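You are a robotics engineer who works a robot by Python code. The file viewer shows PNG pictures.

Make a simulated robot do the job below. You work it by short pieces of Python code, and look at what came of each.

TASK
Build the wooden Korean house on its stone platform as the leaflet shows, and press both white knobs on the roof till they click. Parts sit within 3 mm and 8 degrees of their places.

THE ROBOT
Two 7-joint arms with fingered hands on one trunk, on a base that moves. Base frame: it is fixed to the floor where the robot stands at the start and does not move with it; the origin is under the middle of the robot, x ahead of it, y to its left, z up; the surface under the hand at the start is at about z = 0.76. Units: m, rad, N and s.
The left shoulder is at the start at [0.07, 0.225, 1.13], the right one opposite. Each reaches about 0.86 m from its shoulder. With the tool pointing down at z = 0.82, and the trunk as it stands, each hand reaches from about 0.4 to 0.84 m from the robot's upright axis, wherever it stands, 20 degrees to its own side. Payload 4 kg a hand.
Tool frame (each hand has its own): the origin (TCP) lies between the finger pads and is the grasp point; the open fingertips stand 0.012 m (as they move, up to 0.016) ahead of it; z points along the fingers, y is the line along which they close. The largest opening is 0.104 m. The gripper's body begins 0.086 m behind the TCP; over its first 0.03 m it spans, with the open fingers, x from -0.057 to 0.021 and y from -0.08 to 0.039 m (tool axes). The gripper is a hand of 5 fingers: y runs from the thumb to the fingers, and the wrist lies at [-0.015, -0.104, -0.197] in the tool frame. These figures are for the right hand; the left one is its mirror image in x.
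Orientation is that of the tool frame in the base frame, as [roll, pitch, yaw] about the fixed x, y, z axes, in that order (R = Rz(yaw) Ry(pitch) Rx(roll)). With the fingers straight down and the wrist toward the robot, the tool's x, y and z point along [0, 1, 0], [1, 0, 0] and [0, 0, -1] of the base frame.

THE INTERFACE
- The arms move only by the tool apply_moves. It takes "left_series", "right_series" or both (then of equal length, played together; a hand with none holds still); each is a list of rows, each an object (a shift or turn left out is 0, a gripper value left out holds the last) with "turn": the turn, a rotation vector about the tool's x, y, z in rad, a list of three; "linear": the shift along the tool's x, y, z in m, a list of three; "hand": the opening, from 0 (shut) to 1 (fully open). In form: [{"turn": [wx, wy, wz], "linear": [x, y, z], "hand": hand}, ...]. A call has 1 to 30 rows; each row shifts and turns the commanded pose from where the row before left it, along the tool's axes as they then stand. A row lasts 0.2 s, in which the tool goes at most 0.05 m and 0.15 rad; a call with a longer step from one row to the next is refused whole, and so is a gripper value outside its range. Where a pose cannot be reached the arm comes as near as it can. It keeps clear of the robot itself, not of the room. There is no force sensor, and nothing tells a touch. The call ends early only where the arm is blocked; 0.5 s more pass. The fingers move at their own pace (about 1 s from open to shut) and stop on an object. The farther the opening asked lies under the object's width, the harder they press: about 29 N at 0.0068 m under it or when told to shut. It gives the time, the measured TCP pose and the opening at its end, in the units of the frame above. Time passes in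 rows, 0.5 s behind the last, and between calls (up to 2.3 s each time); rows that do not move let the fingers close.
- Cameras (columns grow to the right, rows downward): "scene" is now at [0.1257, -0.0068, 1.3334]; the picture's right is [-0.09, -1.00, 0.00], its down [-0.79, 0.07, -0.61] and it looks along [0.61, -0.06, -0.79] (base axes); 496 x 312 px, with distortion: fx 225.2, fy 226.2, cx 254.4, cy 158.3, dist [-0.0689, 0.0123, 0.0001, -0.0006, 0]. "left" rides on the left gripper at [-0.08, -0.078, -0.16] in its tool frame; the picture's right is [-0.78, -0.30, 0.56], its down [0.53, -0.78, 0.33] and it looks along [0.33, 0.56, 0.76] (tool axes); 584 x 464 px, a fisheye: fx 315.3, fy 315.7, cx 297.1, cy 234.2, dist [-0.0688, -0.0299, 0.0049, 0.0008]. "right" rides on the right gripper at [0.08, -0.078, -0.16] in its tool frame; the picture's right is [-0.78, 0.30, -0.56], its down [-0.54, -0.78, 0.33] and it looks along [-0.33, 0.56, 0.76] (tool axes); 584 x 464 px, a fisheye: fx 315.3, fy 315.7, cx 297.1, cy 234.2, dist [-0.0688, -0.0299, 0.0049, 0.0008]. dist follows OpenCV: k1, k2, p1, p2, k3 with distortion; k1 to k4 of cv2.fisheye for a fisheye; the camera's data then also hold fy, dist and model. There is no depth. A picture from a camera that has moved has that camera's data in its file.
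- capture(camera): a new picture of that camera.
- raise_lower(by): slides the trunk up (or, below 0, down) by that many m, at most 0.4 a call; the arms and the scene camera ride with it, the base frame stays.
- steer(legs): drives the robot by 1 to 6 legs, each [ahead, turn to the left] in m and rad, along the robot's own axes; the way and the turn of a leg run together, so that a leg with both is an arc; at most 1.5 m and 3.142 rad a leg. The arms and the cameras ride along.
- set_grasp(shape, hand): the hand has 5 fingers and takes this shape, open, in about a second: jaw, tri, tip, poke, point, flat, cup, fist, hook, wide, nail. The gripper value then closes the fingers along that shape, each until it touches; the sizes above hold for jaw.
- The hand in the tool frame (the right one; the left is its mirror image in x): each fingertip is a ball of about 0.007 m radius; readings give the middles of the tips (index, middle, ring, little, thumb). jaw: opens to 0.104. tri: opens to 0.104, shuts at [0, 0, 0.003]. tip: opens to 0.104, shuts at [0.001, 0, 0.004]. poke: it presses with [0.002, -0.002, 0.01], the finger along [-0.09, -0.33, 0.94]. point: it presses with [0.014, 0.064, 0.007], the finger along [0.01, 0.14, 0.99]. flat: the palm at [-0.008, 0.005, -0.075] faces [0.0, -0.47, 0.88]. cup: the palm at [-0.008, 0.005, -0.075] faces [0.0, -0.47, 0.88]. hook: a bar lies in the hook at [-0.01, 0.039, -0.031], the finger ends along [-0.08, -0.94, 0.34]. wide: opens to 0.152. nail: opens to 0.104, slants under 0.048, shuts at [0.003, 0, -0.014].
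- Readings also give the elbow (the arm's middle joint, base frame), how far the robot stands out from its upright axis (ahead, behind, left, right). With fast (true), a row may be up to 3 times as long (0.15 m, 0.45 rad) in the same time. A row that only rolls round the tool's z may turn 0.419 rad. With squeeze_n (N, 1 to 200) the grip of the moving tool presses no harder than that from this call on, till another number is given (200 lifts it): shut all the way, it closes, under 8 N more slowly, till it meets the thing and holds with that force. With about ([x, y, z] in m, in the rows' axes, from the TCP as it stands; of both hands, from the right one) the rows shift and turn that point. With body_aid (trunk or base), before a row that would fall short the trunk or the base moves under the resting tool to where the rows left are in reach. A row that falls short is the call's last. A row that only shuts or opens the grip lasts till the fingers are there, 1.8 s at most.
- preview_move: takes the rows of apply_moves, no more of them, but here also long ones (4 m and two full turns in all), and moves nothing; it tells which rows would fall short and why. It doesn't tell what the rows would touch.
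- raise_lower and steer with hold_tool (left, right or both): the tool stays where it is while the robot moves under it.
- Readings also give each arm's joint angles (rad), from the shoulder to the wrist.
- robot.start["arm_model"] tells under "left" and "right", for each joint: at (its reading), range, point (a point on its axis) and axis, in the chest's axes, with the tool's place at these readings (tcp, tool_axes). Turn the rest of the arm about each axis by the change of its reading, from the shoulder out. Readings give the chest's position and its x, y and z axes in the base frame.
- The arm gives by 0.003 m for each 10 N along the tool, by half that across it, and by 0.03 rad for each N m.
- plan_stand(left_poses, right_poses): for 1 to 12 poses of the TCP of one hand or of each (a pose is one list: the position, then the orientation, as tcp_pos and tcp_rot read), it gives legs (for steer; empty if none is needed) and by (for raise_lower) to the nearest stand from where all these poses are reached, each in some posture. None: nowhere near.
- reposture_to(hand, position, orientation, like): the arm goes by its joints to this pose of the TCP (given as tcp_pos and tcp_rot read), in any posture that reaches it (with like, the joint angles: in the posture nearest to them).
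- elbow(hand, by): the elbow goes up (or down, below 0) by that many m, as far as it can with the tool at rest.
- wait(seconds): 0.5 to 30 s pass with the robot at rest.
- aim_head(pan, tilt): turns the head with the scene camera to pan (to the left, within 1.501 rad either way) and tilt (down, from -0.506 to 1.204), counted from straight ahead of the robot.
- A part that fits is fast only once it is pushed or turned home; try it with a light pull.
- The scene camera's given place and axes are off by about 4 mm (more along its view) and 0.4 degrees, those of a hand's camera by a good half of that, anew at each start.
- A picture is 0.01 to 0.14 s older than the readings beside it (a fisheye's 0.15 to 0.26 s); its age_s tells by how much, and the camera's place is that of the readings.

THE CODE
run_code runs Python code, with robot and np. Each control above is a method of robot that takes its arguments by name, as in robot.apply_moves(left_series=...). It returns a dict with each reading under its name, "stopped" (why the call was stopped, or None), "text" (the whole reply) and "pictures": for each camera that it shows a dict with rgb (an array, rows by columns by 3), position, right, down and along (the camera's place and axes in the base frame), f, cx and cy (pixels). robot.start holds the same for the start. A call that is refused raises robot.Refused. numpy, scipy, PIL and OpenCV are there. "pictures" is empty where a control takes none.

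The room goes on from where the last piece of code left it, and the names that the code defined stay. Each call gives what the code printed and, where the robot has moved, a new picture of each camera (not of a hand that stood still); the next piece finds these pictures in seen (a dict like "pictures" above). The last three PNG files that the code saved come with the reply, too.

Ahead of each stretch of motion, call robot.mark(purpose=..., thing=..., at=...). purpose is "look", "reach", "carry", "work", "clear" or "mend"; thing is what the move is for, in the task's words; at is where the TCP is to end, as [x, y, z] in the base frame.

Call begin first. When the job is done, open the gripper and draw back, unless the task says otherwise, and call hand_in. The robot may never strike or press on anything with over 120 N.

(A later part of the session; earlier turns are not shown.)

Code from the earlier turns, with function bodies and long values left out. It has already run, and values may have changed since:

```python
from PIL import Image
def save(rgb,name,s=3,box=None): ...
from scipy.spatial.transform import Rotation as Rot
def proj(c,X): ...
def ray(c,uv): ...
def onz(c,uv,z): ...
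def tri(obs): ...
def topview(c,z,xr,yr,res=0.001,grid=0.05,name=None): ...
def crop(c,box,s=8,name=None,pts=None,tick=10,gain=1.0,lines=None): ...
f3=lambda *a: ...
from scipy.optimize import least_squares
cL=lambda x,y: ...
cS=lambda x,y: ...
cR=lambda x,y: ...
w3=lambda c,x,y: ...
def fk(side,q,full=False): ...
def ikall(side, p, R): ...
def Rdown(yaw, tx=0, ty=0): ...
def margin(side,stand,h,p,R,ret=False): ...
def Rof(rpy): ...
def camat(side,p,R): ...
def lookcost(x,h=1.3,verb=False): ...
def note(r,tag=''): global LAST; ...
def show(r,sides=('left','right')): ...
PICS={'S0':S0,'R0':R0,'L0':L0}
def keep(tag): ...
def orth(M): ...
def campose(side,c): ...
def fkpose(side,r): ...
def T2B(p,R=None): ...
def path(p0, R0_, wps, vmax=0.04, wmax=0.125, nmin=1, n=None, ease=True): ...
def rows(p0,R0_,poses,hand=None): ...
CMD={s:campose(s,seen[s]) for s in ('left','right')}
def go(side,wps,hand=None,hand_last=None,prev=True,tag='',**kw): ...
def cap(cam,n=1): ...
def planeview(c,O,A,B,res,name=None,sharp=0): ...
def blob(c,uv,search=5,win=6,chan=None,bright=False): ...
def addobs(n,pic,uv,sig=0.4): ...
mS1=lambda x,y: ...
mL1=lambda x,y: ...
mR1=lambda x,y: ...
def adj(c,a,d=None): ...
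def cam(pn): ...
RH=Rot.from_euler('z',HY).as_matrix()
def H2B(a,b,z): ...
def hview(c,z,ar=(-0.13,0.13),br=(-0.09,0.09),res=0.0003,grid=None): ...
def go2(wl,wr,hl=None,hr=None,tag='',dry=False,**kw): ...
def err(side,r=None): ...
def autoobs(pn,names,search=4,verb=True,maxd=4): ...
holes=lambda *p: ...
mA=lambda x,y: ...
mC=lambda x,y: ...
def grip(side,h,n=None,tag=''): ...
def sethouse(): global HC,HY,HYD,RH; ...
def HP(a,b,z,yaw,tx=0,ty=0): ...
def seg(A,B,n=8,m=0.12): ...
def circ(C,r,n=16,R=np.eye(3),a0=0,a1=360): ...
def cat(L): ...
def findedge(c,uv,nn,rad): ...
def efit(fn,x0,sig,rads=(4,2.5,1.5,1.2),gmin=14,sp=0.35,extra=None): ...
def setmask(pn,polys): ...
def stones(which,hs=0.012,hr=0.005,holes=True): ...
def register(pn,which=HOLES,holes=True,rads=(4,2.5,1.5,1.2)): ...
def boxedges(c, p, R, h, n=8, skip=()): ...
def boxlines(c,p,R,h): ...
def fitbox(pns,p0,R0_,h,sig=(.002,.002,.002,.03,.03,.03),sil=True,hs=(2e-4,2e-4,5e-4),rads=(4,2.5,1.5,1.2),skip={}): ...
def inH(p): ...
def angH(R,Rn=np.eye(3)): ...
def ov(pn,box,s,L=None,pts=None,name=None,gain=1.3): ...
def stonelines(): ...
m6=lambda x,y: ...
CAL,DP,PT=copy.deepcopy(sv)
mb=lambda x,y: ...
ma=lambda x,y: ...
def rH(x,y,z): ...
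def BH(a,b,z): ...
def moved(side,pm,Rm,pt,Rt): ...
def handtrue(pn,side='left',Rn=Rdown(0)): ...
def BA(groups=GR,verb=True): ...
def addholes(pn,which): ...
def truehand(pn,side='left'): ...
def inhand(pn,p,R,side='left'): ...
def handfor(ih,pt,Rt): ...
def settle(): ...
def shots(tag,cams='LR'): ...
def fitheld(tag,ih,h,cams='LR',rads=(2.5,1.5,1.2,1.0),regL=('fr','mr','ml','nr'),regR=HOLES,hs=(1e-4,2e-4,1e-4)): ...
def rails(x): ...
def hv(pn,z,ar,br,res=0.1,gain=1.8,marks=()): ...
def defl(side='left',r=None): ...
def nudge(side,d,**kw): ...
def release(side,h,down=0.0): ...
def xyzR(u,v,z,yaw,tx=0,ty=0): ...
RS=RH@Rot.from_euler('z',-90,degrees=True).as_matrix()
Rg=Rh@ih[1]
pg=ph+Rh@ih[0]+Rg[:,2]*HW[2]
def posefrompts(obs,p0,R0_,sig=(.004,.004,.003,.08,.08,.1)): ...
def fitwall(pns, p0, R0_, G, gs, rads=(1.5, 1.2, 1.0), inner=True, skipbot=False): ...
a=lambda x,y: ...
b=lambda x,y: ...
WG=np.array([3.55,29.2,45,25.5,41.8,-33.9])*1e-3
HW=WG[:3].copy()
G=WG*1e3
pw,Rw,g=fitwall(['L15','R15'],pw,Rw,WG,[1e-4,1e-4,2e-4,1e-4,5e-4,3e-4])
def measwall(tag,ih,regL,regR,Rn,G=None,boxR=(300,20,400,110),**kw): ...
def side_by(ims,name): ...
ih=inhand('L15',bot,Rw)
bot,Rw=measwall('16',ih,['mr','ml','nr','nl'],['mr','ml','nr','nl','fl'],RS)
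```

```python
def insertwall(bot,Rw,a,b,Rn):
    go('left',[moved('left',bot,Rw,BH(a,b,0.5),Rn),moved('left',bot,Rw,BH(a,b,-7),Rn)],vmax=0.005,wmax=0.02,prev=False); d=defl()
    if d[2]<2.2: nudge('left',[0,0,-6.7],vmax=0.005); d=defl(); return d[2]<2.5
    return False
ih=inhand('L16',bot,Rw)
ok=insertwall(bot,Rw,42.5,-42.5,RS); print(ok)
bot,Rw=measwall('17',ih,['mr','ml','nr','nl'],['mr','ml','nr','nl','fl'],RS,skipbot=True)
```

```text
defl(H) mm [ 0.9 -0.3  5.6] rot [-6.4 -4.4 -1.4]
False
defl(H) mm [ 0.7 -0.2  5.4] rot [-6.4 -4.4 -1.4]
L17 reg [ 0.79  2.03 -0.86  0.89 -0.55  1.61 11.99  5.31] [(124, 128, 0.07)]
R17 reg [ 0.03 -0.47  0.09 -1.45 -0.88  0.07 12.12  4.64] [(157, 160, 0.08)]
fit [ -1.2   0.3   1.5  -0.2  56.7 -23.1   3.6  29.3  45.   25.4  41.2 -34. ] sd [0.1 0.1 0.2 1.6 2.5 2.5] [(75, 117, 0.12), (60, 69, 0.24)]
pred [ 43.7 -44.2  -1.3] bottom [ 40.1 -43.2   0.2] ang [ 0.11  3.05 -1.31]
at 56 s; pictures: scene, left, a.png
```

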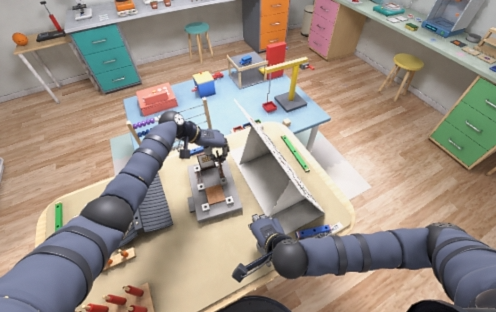

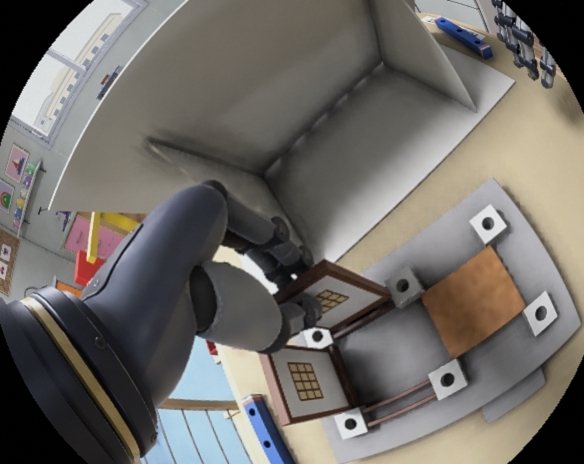

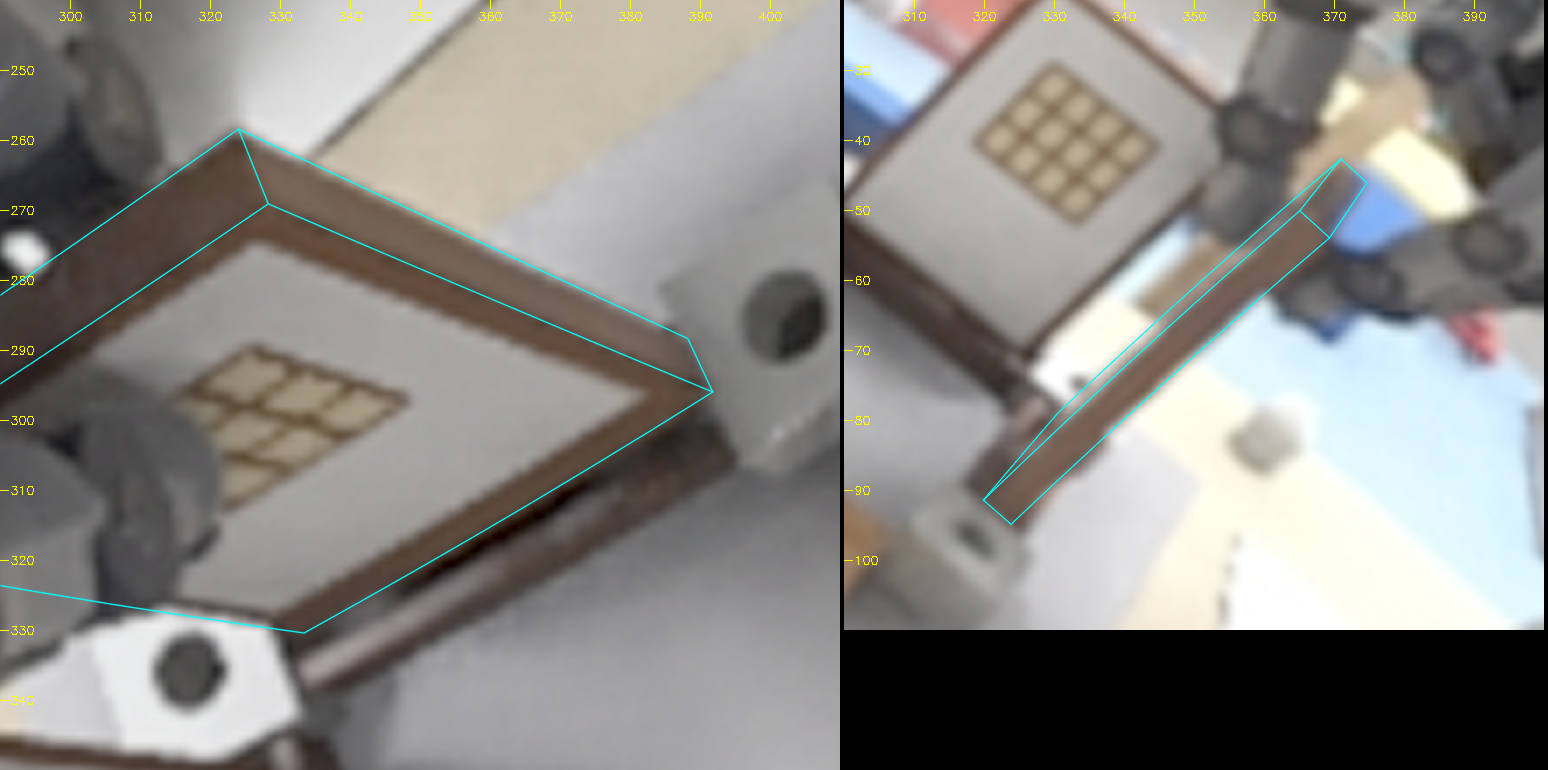

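```python
robot.mark(purpose='mend',thing='second window wall',at=list(H2B(0.0425,-0.0425,0.872)))
p,R=CMD['left']; d=RH@np.array([0.0012,0.0004,0])
go('left',[(p+[0,0,0.0115]+d*0.3,R),(p+[0,0,0.0092]+d,R)],vmax=0.006,prev=False)
bot,Rw=measwall('18',ih,['mr','ml','nr','nl'],['mr','ml','nr','nl','fl'],RS,rads=(2.5,1.5,1.2,1.0)); handtrue('L18',Rn=Rdown(-90)); handtrue('L16',Rn=Rdown(-90)); print(LAST['left_fingertips'],LAST['left_opening'])
```

```text
defl(H) mm [-0.8  1.7 -0.3] rot [-4.3  1.6 -1.3]
L18 reg [ 0.17  0.98 -0.36  1.02  0.05  0.65 12.    5.29] [(124, 128, 0.06)]
R18 reg [-0.69 -0.55  0.27 -1.18 -1.35  0.57 12.11  4.71] [(158, 160, 0.08)]
fit [ -0.2   0.1   0.5   5.6  10.6   4.    3.6  29.3  45.2  25.4  41.2 -33.9] sd [0.1 0.1 0.2 1.5 2.5 2.4] [(83, 129, 0.13), (66, 81, 0.15)]
pred [ 43.2 -42.6   2.6] bottom [ 42.6 -42.1   2.9] ang [0.01 0.63 0.2 ]
L18 place [ 42.5 -43.7  80.6] [-2.38 -1.06 -1.53] true [ 43.  -42.6  80.1] [-2.32 -1.06 -1.5 ] cmd [ 44.1 -44.1  81.1] [-2.09 -1.15 -1.48]
L16 place [ 43.6 -44.3  79.9] [-2.03 -0.11 -2.33] true [ 43.6 -42.8  80.1] [-1.96 -0.15 -2.35] cmd [ 44.1 -44.1  81.1] [-2.09 -1.15 -1.48]
[[-0.0084, 0.0071, 0.0043], [0.0081, 0.0074, 0.0045], [0.0251, -0.0043, -0.0652], [0.037, -0.0053, -0.0705], [0.0001, -0.0114, 0.0038]] 0.0022
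at 57 s; pictures: scene, left, a.png
```

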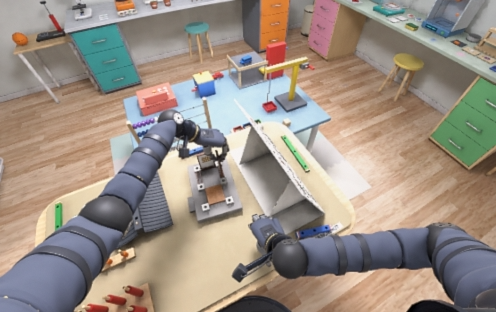

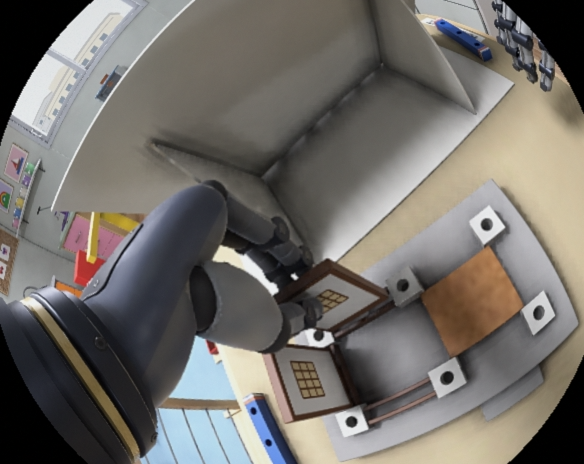

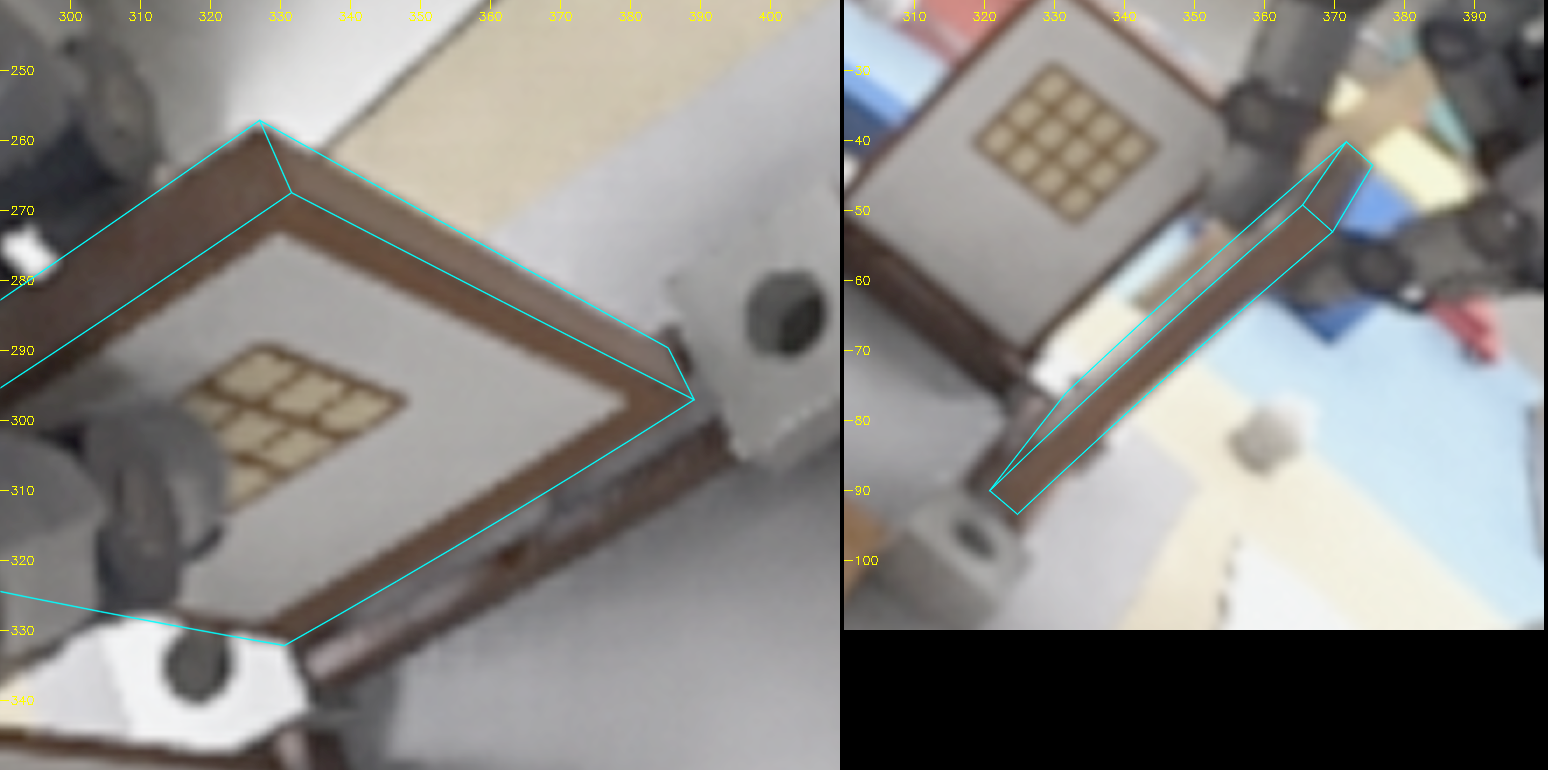

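```python
robot.mark(purpose='carry',thing='second window wall',at=list(H2B(0.0425,-0.0425,0.872)))
ih=inhand('L18',bot,Rw)
nudge('left',[0.2,-0.3,-9.0],vmax=0.003); d=defl()
if d[2]<2.2: nudge('left',[0,0,-7],vmax=0.005); d=defl()
bot,Rw=measwall('19',ih,['mr','ml','nr','nl'],['mr','ml','nr','nl','fl'],RS,skipbot=True)
```

```text
defl(H) mm [-0.3  1.9 -1. ] rot [-4.3  1.6 -1.3]
defl(H) mm [-0.3 -0.4 -0.2] rot [-4.3 -0.4 -2.3]
defl(H) mm [0.  0.1 0.1] rot [-4.3  1.6 -1.3]
L19 reg [-0.12  0.69  0.29  0.2  -0.02  2.43 12.01  5.34] [(123, 128, 0.07)]
R19 reg [-0.37 -0.48  0.12 -0.76 -0.91  0.38 12.13  4.67] [(157, 160, 0.08)]
fit [ -0.4   0.2   0.4   9.   -4.2  12.6   3.5  29.3  45.1  25.4  41.2 -33.9] sd [0.1 0.1 0.2 1.8 2.6 2.7] [(74, 117, 0.14), (56, 69, 0.19)]
pred [ 43.1 -42.9 -12.6] bottom [ 43.  -42.2 -12.3] ang [0.54 0.25 0.89]
at 60 s; pictures: scene, left, a.png
```

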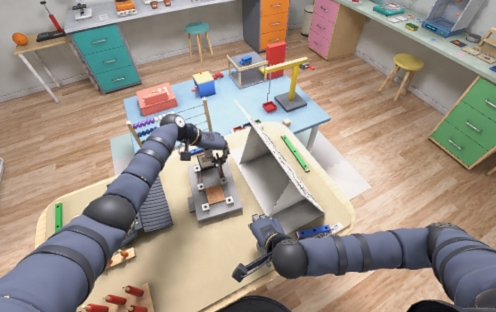

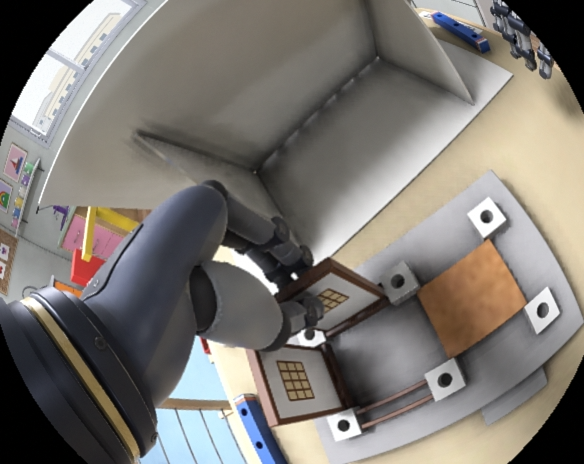

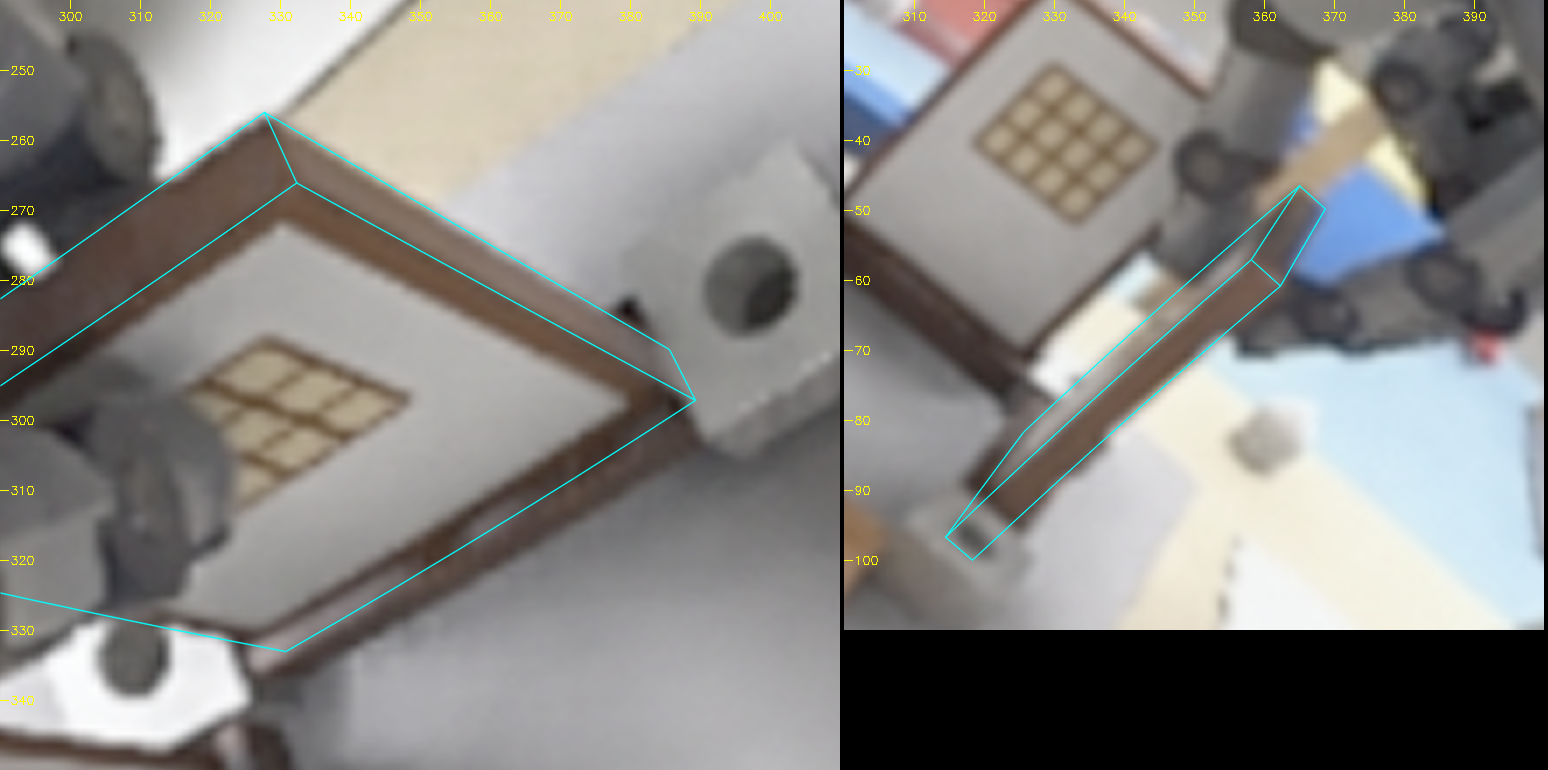

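```python
robot.mark(purpose='clear',thing='second window wall',at=list(H2B(0.0425,-0.0425,0.92)))
release('left',0.22,0.0018)
p,R=CMD['left']; pg_,Rg_=xyzR(0.4787,0.0945,0.847,0)
wp=[(p+[0,0,0.045],R),xyzR(0.66,-0.30,0.965,-70),xyzR(0.51,0.04,0.95,-10),(pg_+[0,0,0.06],Rg_),(pg_+[0,0,0.025],Rg_)]
robot.mark(purpose='reach',thing='door wall',at=list(pg_))
n=len(path(*CMD['left'],wp)); r=go('left',wp,hand=[0.22,0.22]+[0.28]*(n-2))
go('left',[(pg_,Rg_)],hand=0.26,vmax=0.02); defl(); grip('left',0,10)
PICS['L20']=cap('left')
wp=[(pg_+[0,0,0.04],Rg_),xyzR(0.51,0.07,0.96,-10),xyzR(0.62,-0.14,0.975,-55),HP(0.038,0.052,0.97,-87),HP(0.0435,0.0425,0.94,-89),HP(0.0435,0.0425,0.896,-89)]
robot.mark(purpose='carry',thing='door wall',at=list(H2B(0.0425,0.0425,0.872)))
r=go('left',wp); show(r,['left'])
shots('21'); defl()
register('L21',['mr','ml','nr','nl']); register('R21',['mr','ml','nr','nl'])
ph,Rh=truehand('L21'); Rg=Rh@ih[1]; pg=ph+Rh@ih[0]+Rg[:,2]*HW[2]
ov('L21',(280,230,420,360),9,boxlines(cam('L21'),pg,Rg,HW),name='a.png',gain=1.6); ov('R21',(250,0,380,110),10,boxlines(cam('R21'),pg,Rg,HW),name='b.png',gain=1.6)
```

```text
defl(H) mm [-0.7  0.1 -0.5] rot [-4.6 -3.3 -3.3]
open 0.0002 [[-0.0094, 0.0087, 0.0054], [0.009, 0.0089, 0.0043], [0.025, -0.0067, -0.0566], [0.0358, -0.0083, -0.0629], [-0.0012, -0.0105, 0.0036]]
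left [0.8317, -0.104, 0.8961] T [ 0.7419 -0.39    0.8961] [3.141, 0.001, 0.226] 0.0 q [0.749, 0.326, -0.524, 1.007, 1.159, -1.314, -1.159] elb [ 0.511 -0.121  1.101]
t 72.8 [0.2128, -0.2422, -0.026] [0.2147, -0.2452, 1.321]
defl(H) mm [-0.7  1.6  0.9] rot [-0.6  1.   1.8]
L21 reg [ 0.17 -0.14  0.04  1.21  0.88  0.4  12.04  5.22] [(127, 128, 0.11)]
R21 reg [-1.00e-02 -5.50e-01 -3.10e-01 -5.90e-01 -1.20e+00  8.40e-01  1.21e+01
  4.71e+00] [(126, 128, 0.08)]
at 73 s; pictures: scene, left, a.png, b.png
```

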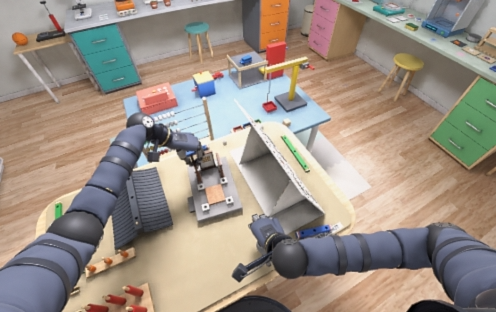

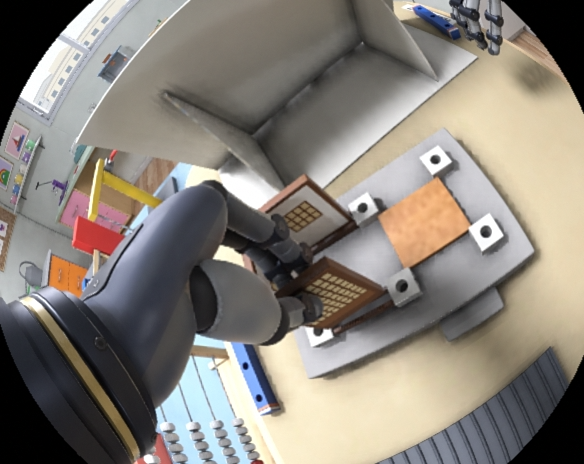

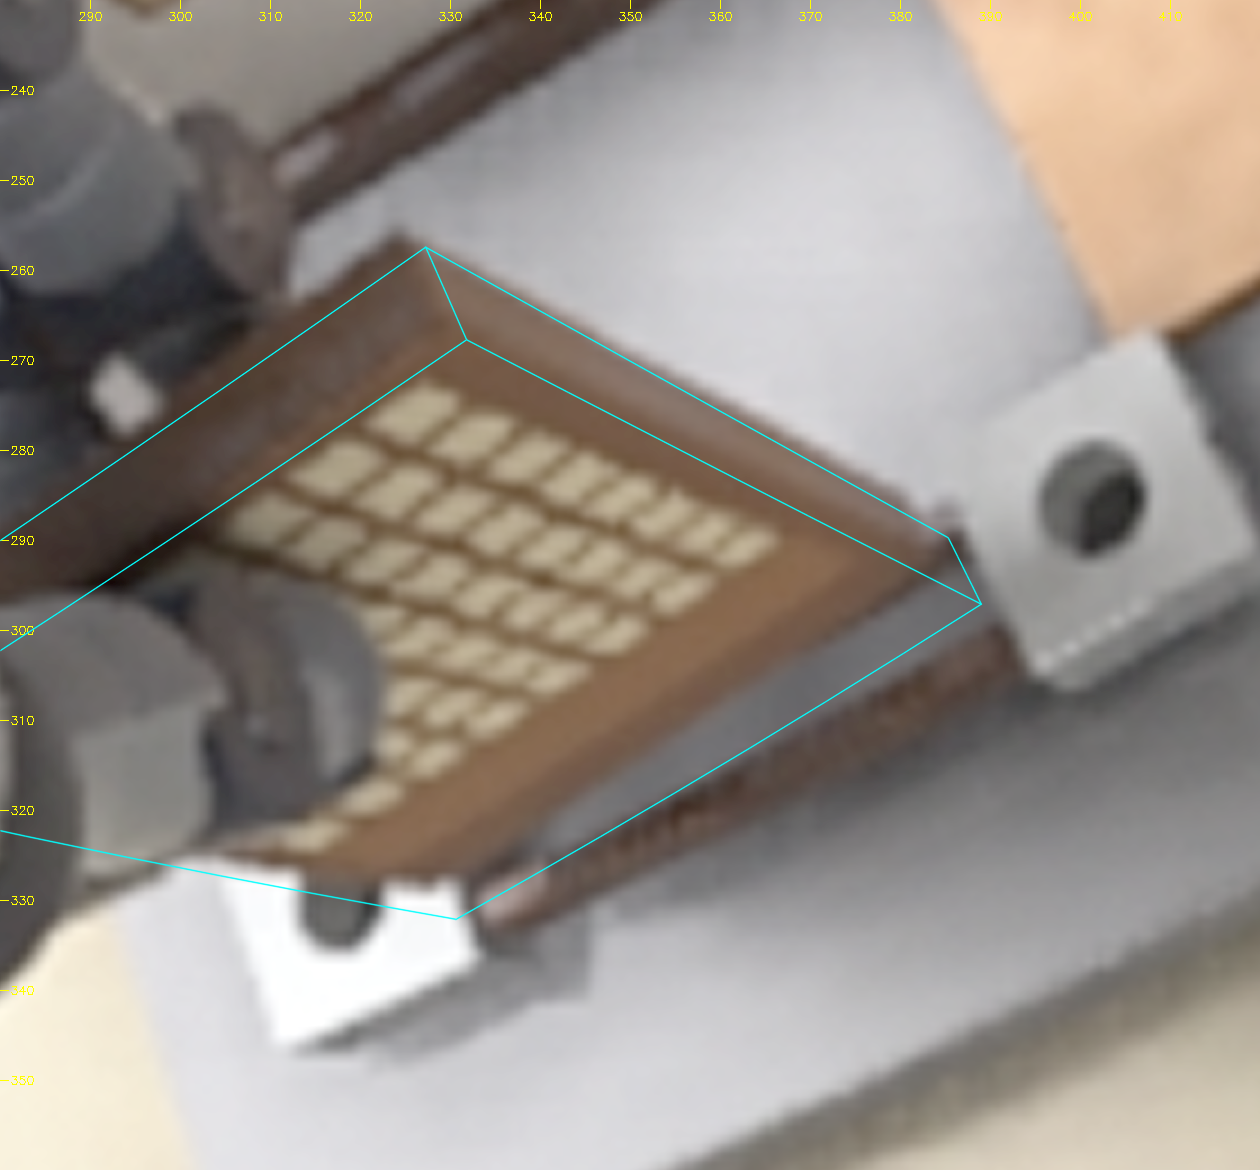

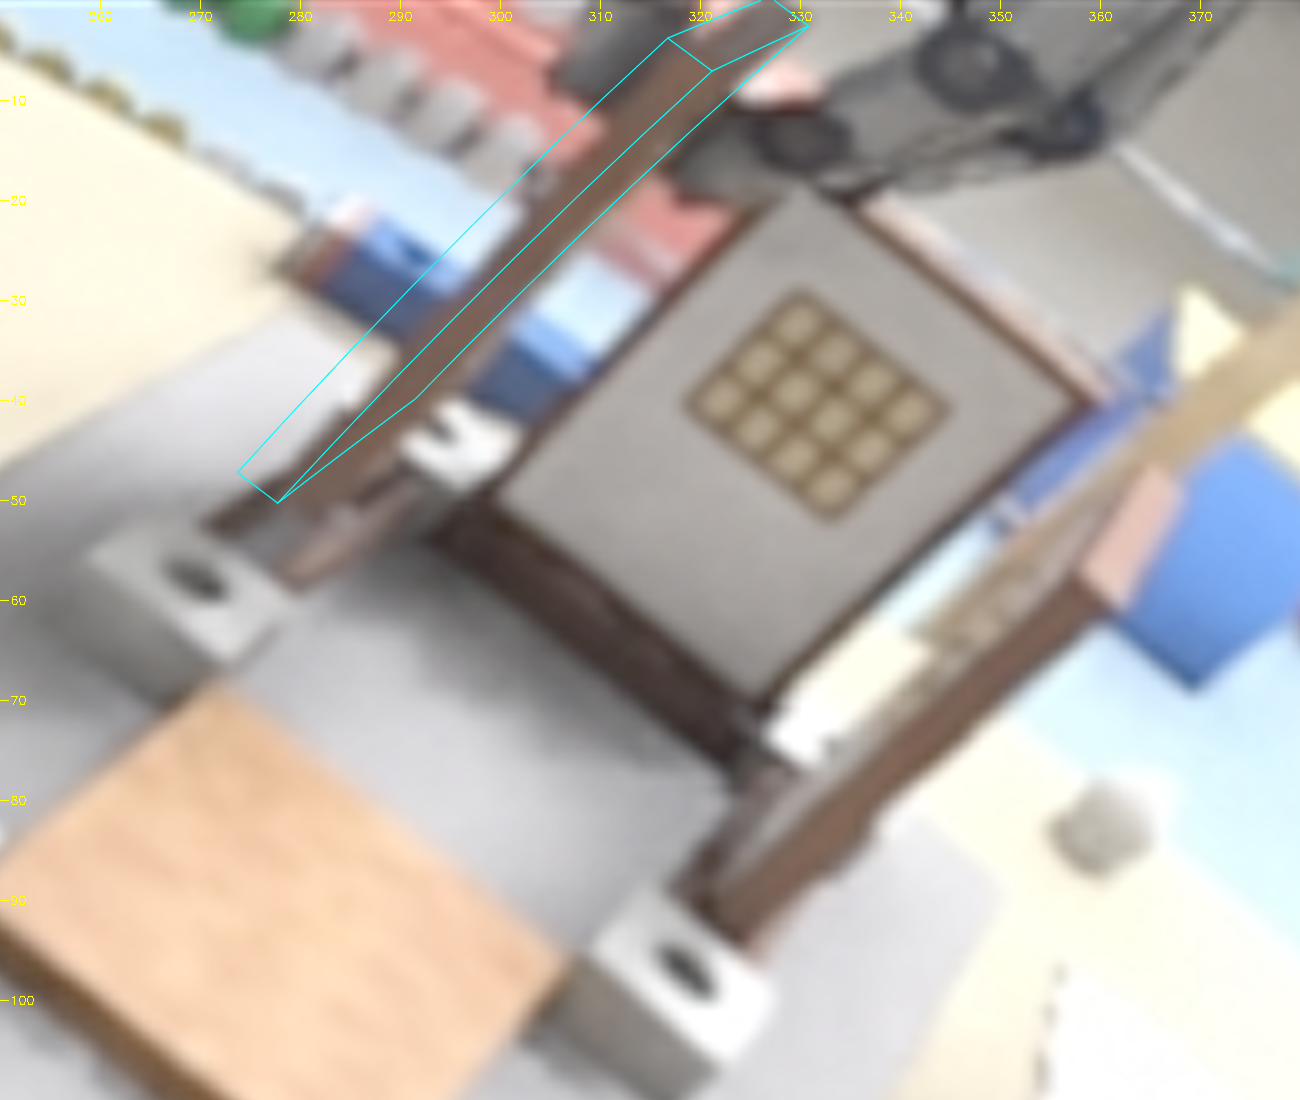

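```python
a=lambda x,y:(280+x/9,230+y/9); b=lambda x,y:(250+x/10,y/10)
pw,Rw=posefrompts([('L21',a(398,230),(3.5,-29,45)),('L21',a(945,545),(-3.5,-29,-45)),('L21',a(465,880),(-3.5,29,-45)),('R21',b(293,497),(0,-29,-45)),('R21',b(700,45),(0,-29,45))],pg,Rg)
pw,Rw,g=fitwall(['L21','R21'],pw,Rw,WG,[1e-4,1e-4,2e-4,1e-4,2e-4,2e-4],inner=False); bot=pw-Rw[:,2]*g[2]; print('bottom',inH(bot),'ang',angH(Rw,RH.T@RS))
ov('L21',(280,240,410,350),9,boxlines(cam('L21'),pw,Rw,HW),name='a.png',gain=1.6); ov('R21',(255,0,345,70),13,boxlines(cam('R21'),pw,Rw,HW),name='b.png',gain=1.6)
```

```text
pts res [-0.1  0.3  1.5 -0.4 -1.2  0.5  0.2  0.6  0.4  0.2]
fit [  2.2  -0.8  -1.8  16.7 -16.3   4.5   3.5  29.2  45.   25.5  41.2 -33.9] sd [0.1 0.1 0.2 1.8 2.8 3.5] [(43, 81, 0.16), (63, 81, 0.41)]
bottom [42.4 42.4 10. ] ang [0.1  1.47 5.87]
at 73 s; pictures: a.png, b.png
```

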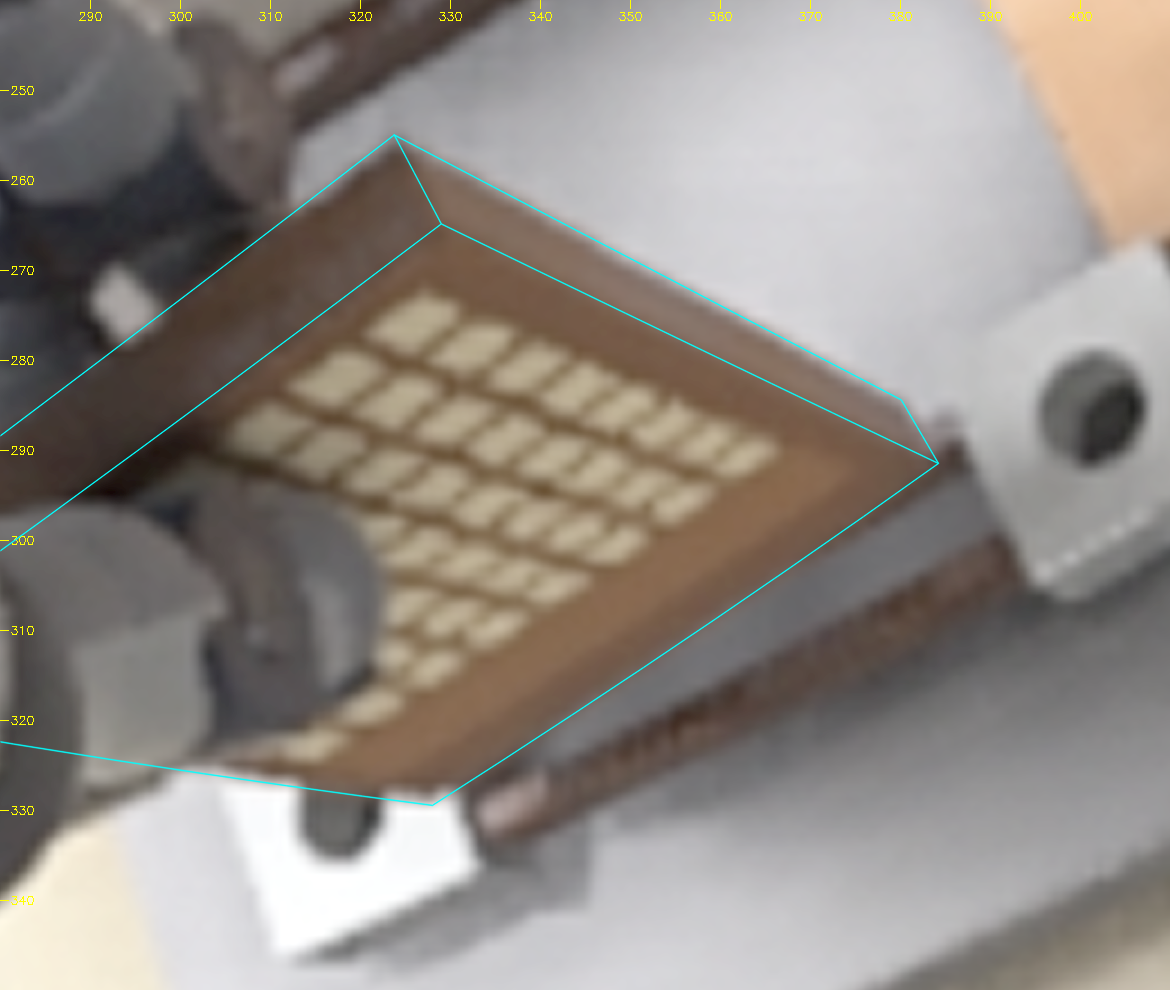

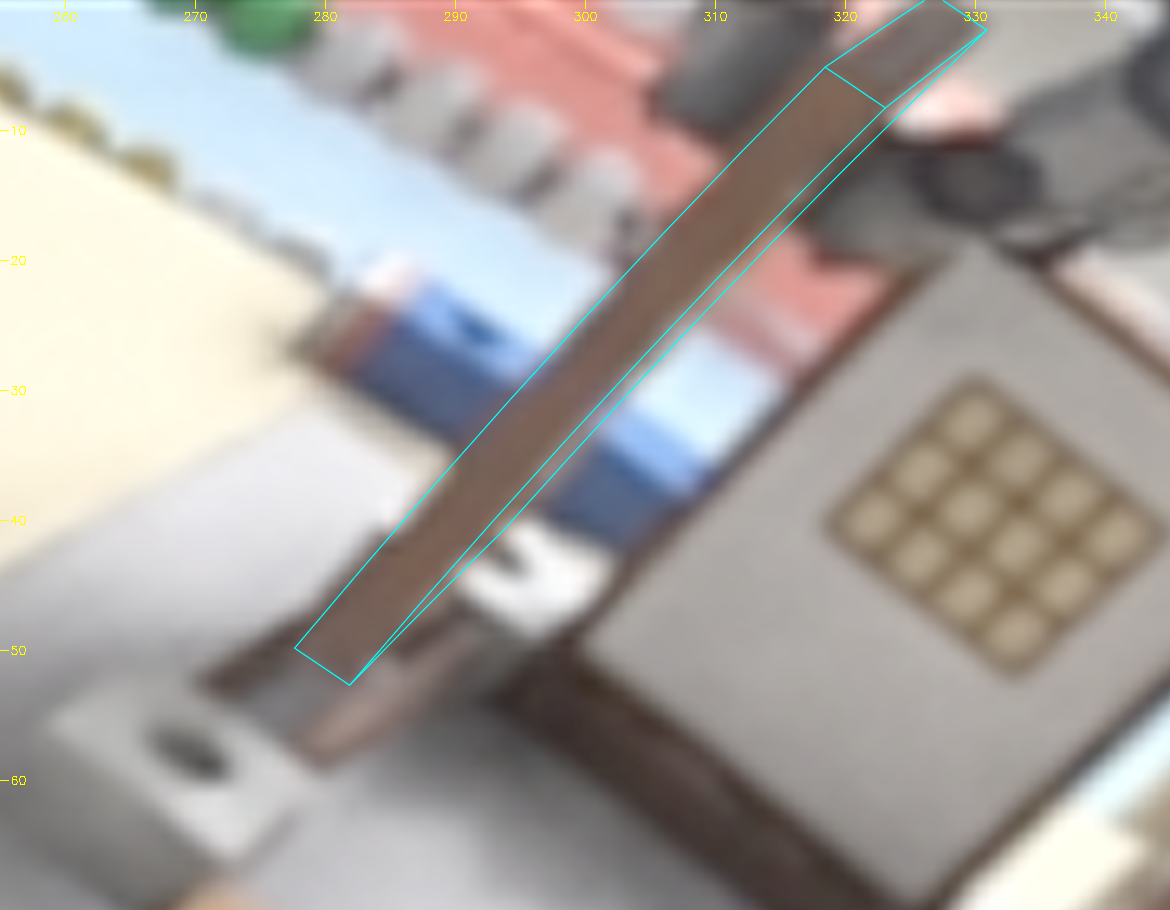

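```python
ih=inhand('L21',bot,Rw)
go('left',[moved('left',bot,Rw,BH(42.5,42.5,7),RS),moved('left',bot,Rw,BH(42.5,42.5,2.5),RS)],vmax=0.008,wmax=0.06)
bot,Rw=measwall('22',ih,['mr','ml','nr','nl'],['mr','ml','nr','nl'],RS,boxR=(255,0,345,80),inner=False)
```

```text
defl(H) mm [0.3 1.3 0.5] rot [ 2.4 -0.5  1.2]
L22 reg [ 1.11  1.73  0.6   1.94  0.54  0.38 12.    5.19] [(128, 128, 0.08)]
R22 reg [-0.07 -0.52  0.03 -0.61 -0.61  0.8  12.07  4.71] [(125, 128, 0.09)]
fit [  0.6  -0.3   0.6 -22.8 -29.9   7.1   3.6  29.2  45.2  25.5  41.2 -33.9] sd [0.1 0.1 0.2 1.9 2.7 3.3] [(42, 81, 0.2), (59, 81, 0.2)]
pred [43.4 43.8  2.2] bottom [45.  42.1  2.6] ang [-1.52 -1.47  0.31]
at 75 s; pictures: scene, left, a.png
```

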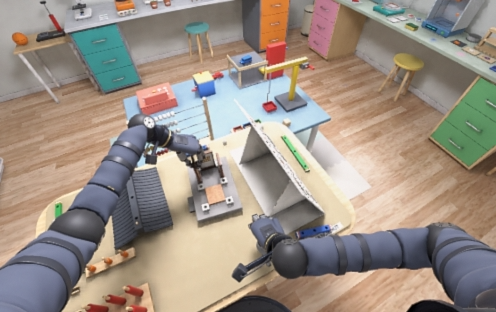

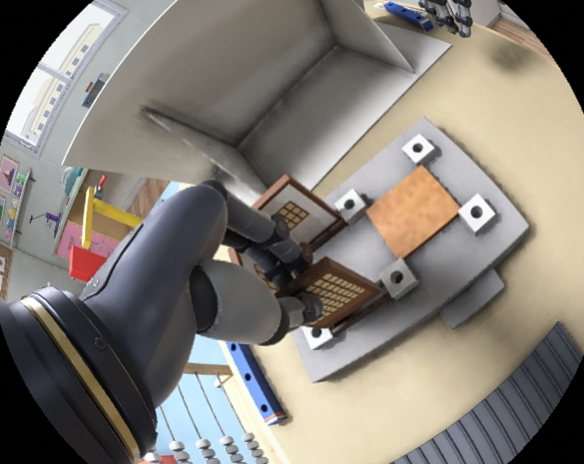

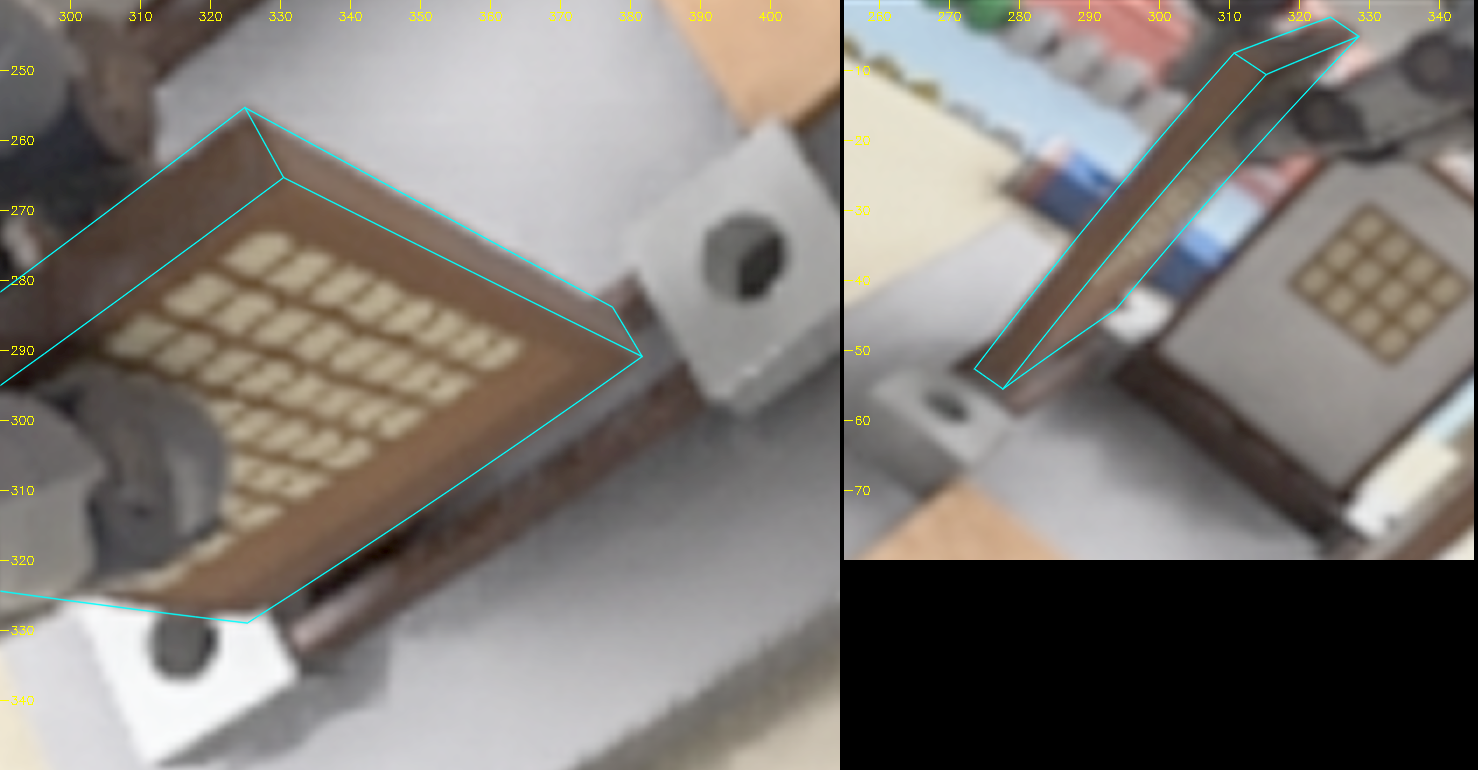

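```python
ih=inhand('L22',bot,Rw)
nudge('left',[-2.4,0.4,-0.6],vmax=0.002)
bot,Rw=measwall('23',ih,['mr','ml','nr','nl'],['mr','ml','nr','nl'],RS,boxR=(255,0,345,80),inner=False); print(LAST['left_fingertips'])
```

```text
defl(H) mm [ 0.1  2.5 -0. ] rot [2.5 0.5 1.2]
L23 reg [-0.02  1.67 -0.38  1.5   0.83  1.39 12.05  5.24] [(128, 128, 0.09)]
R23 reg [-0.13 -0.46 -0.09 -0.86 -0.88  0.71 12.09  4.66] [(125, 128, 0.08)]
fit [ -0.    0.   -0.1  -2.8  -4.5   0.4   3.6  29.2  45.3  25.5  41.2 -33.9] sd [0.1 0.1 0.2 1.9 2.3 3.1] [(44, 81, 0.19), (64, 81, 0.23)]
pred [42.7 42.8  2.2] bottom [42.8 42.6  1.9] ang [-1.72 -1.68  0.38]
[[-0.0094, 0.0086, 0.0037], [0.0074, 0.009, 0.0048], [0.0249, -0.0034, -0.0662], [0.0378, -0.0061, -0.0701], [-0.0003, -0.0091, 0.0042]]
at 76 s; pictures: scene, a.png
```

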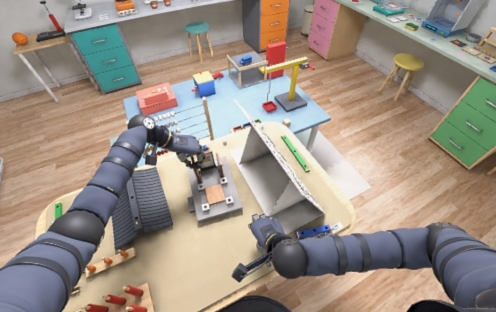

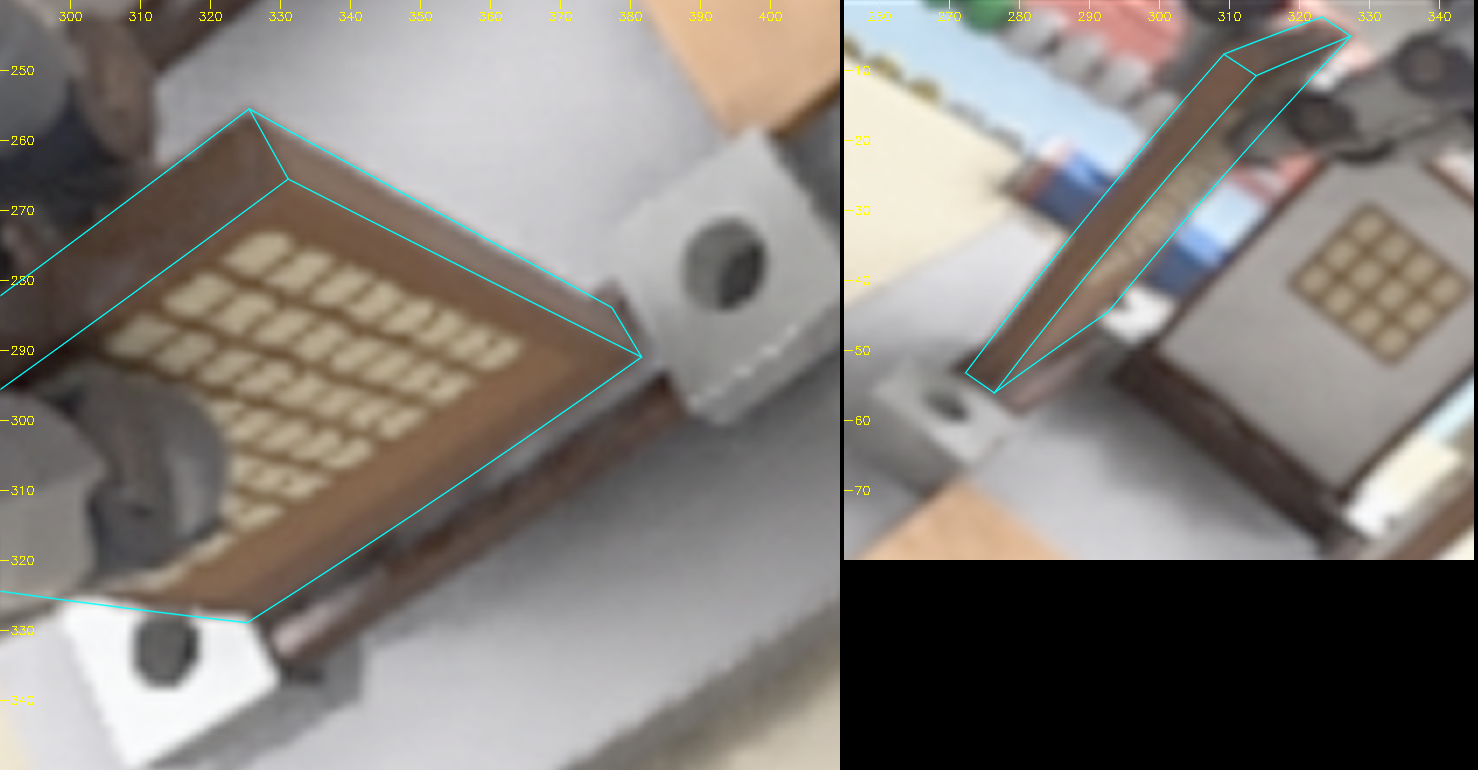

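```python
ih=inhand('L23',bot,Rw)
nudge('left',[0,0,-8.0],vmax=0.003); d=defl()
if d[2]<2.2: nudge('left',[0.2,-0.3,-7],vmax=0.005); d=defl()
bot,Rw=measwall('24',ih,['mr','ml','nr','nl'],['mr','ml','nr','nl'],RS,boxR=(255,0,345,80),inner=False,skipbot=True)
crop(cam('L14'),(390,60,584,300),6,'b.png',pts=[PT[n] for n in holes('p_','k_','rack')])
```

```text
defl(H) mm [1.1 0.7 3.3] rot [ 1.3 -2.4 -0.8]
defl(H) mm [1.1 0.6 3.2] rot [ 1.3 -2.4 -0.8]
L24 reg [ 0.72  1.53 -0.24  2.07  0.36 -0.44 12.06  5.23] [(124, 128, 0.08)]
R24 reg [ 0.02 -0.4  -0.33 -0.4  -1.24  0.32 12.06  4.67] [(124, 128, 0.08)]
fit [ -0.6  -0.2   1.7  -9.2  27.4 -12.    3.5  29.2  45.   25.5  41.2 -33.9] sd [0.1 0.1 0.3 2.4 2.9 3.1] [(37, 69, 0.13), (59, 69, 0.24)]
pred [43.7 41.1 -3.4] bottom [41.8 40.9 -1.7] ang [-2.06 -0.15 -0.29]
at 78 s; pictures: scene, left, a.png, b.png
```

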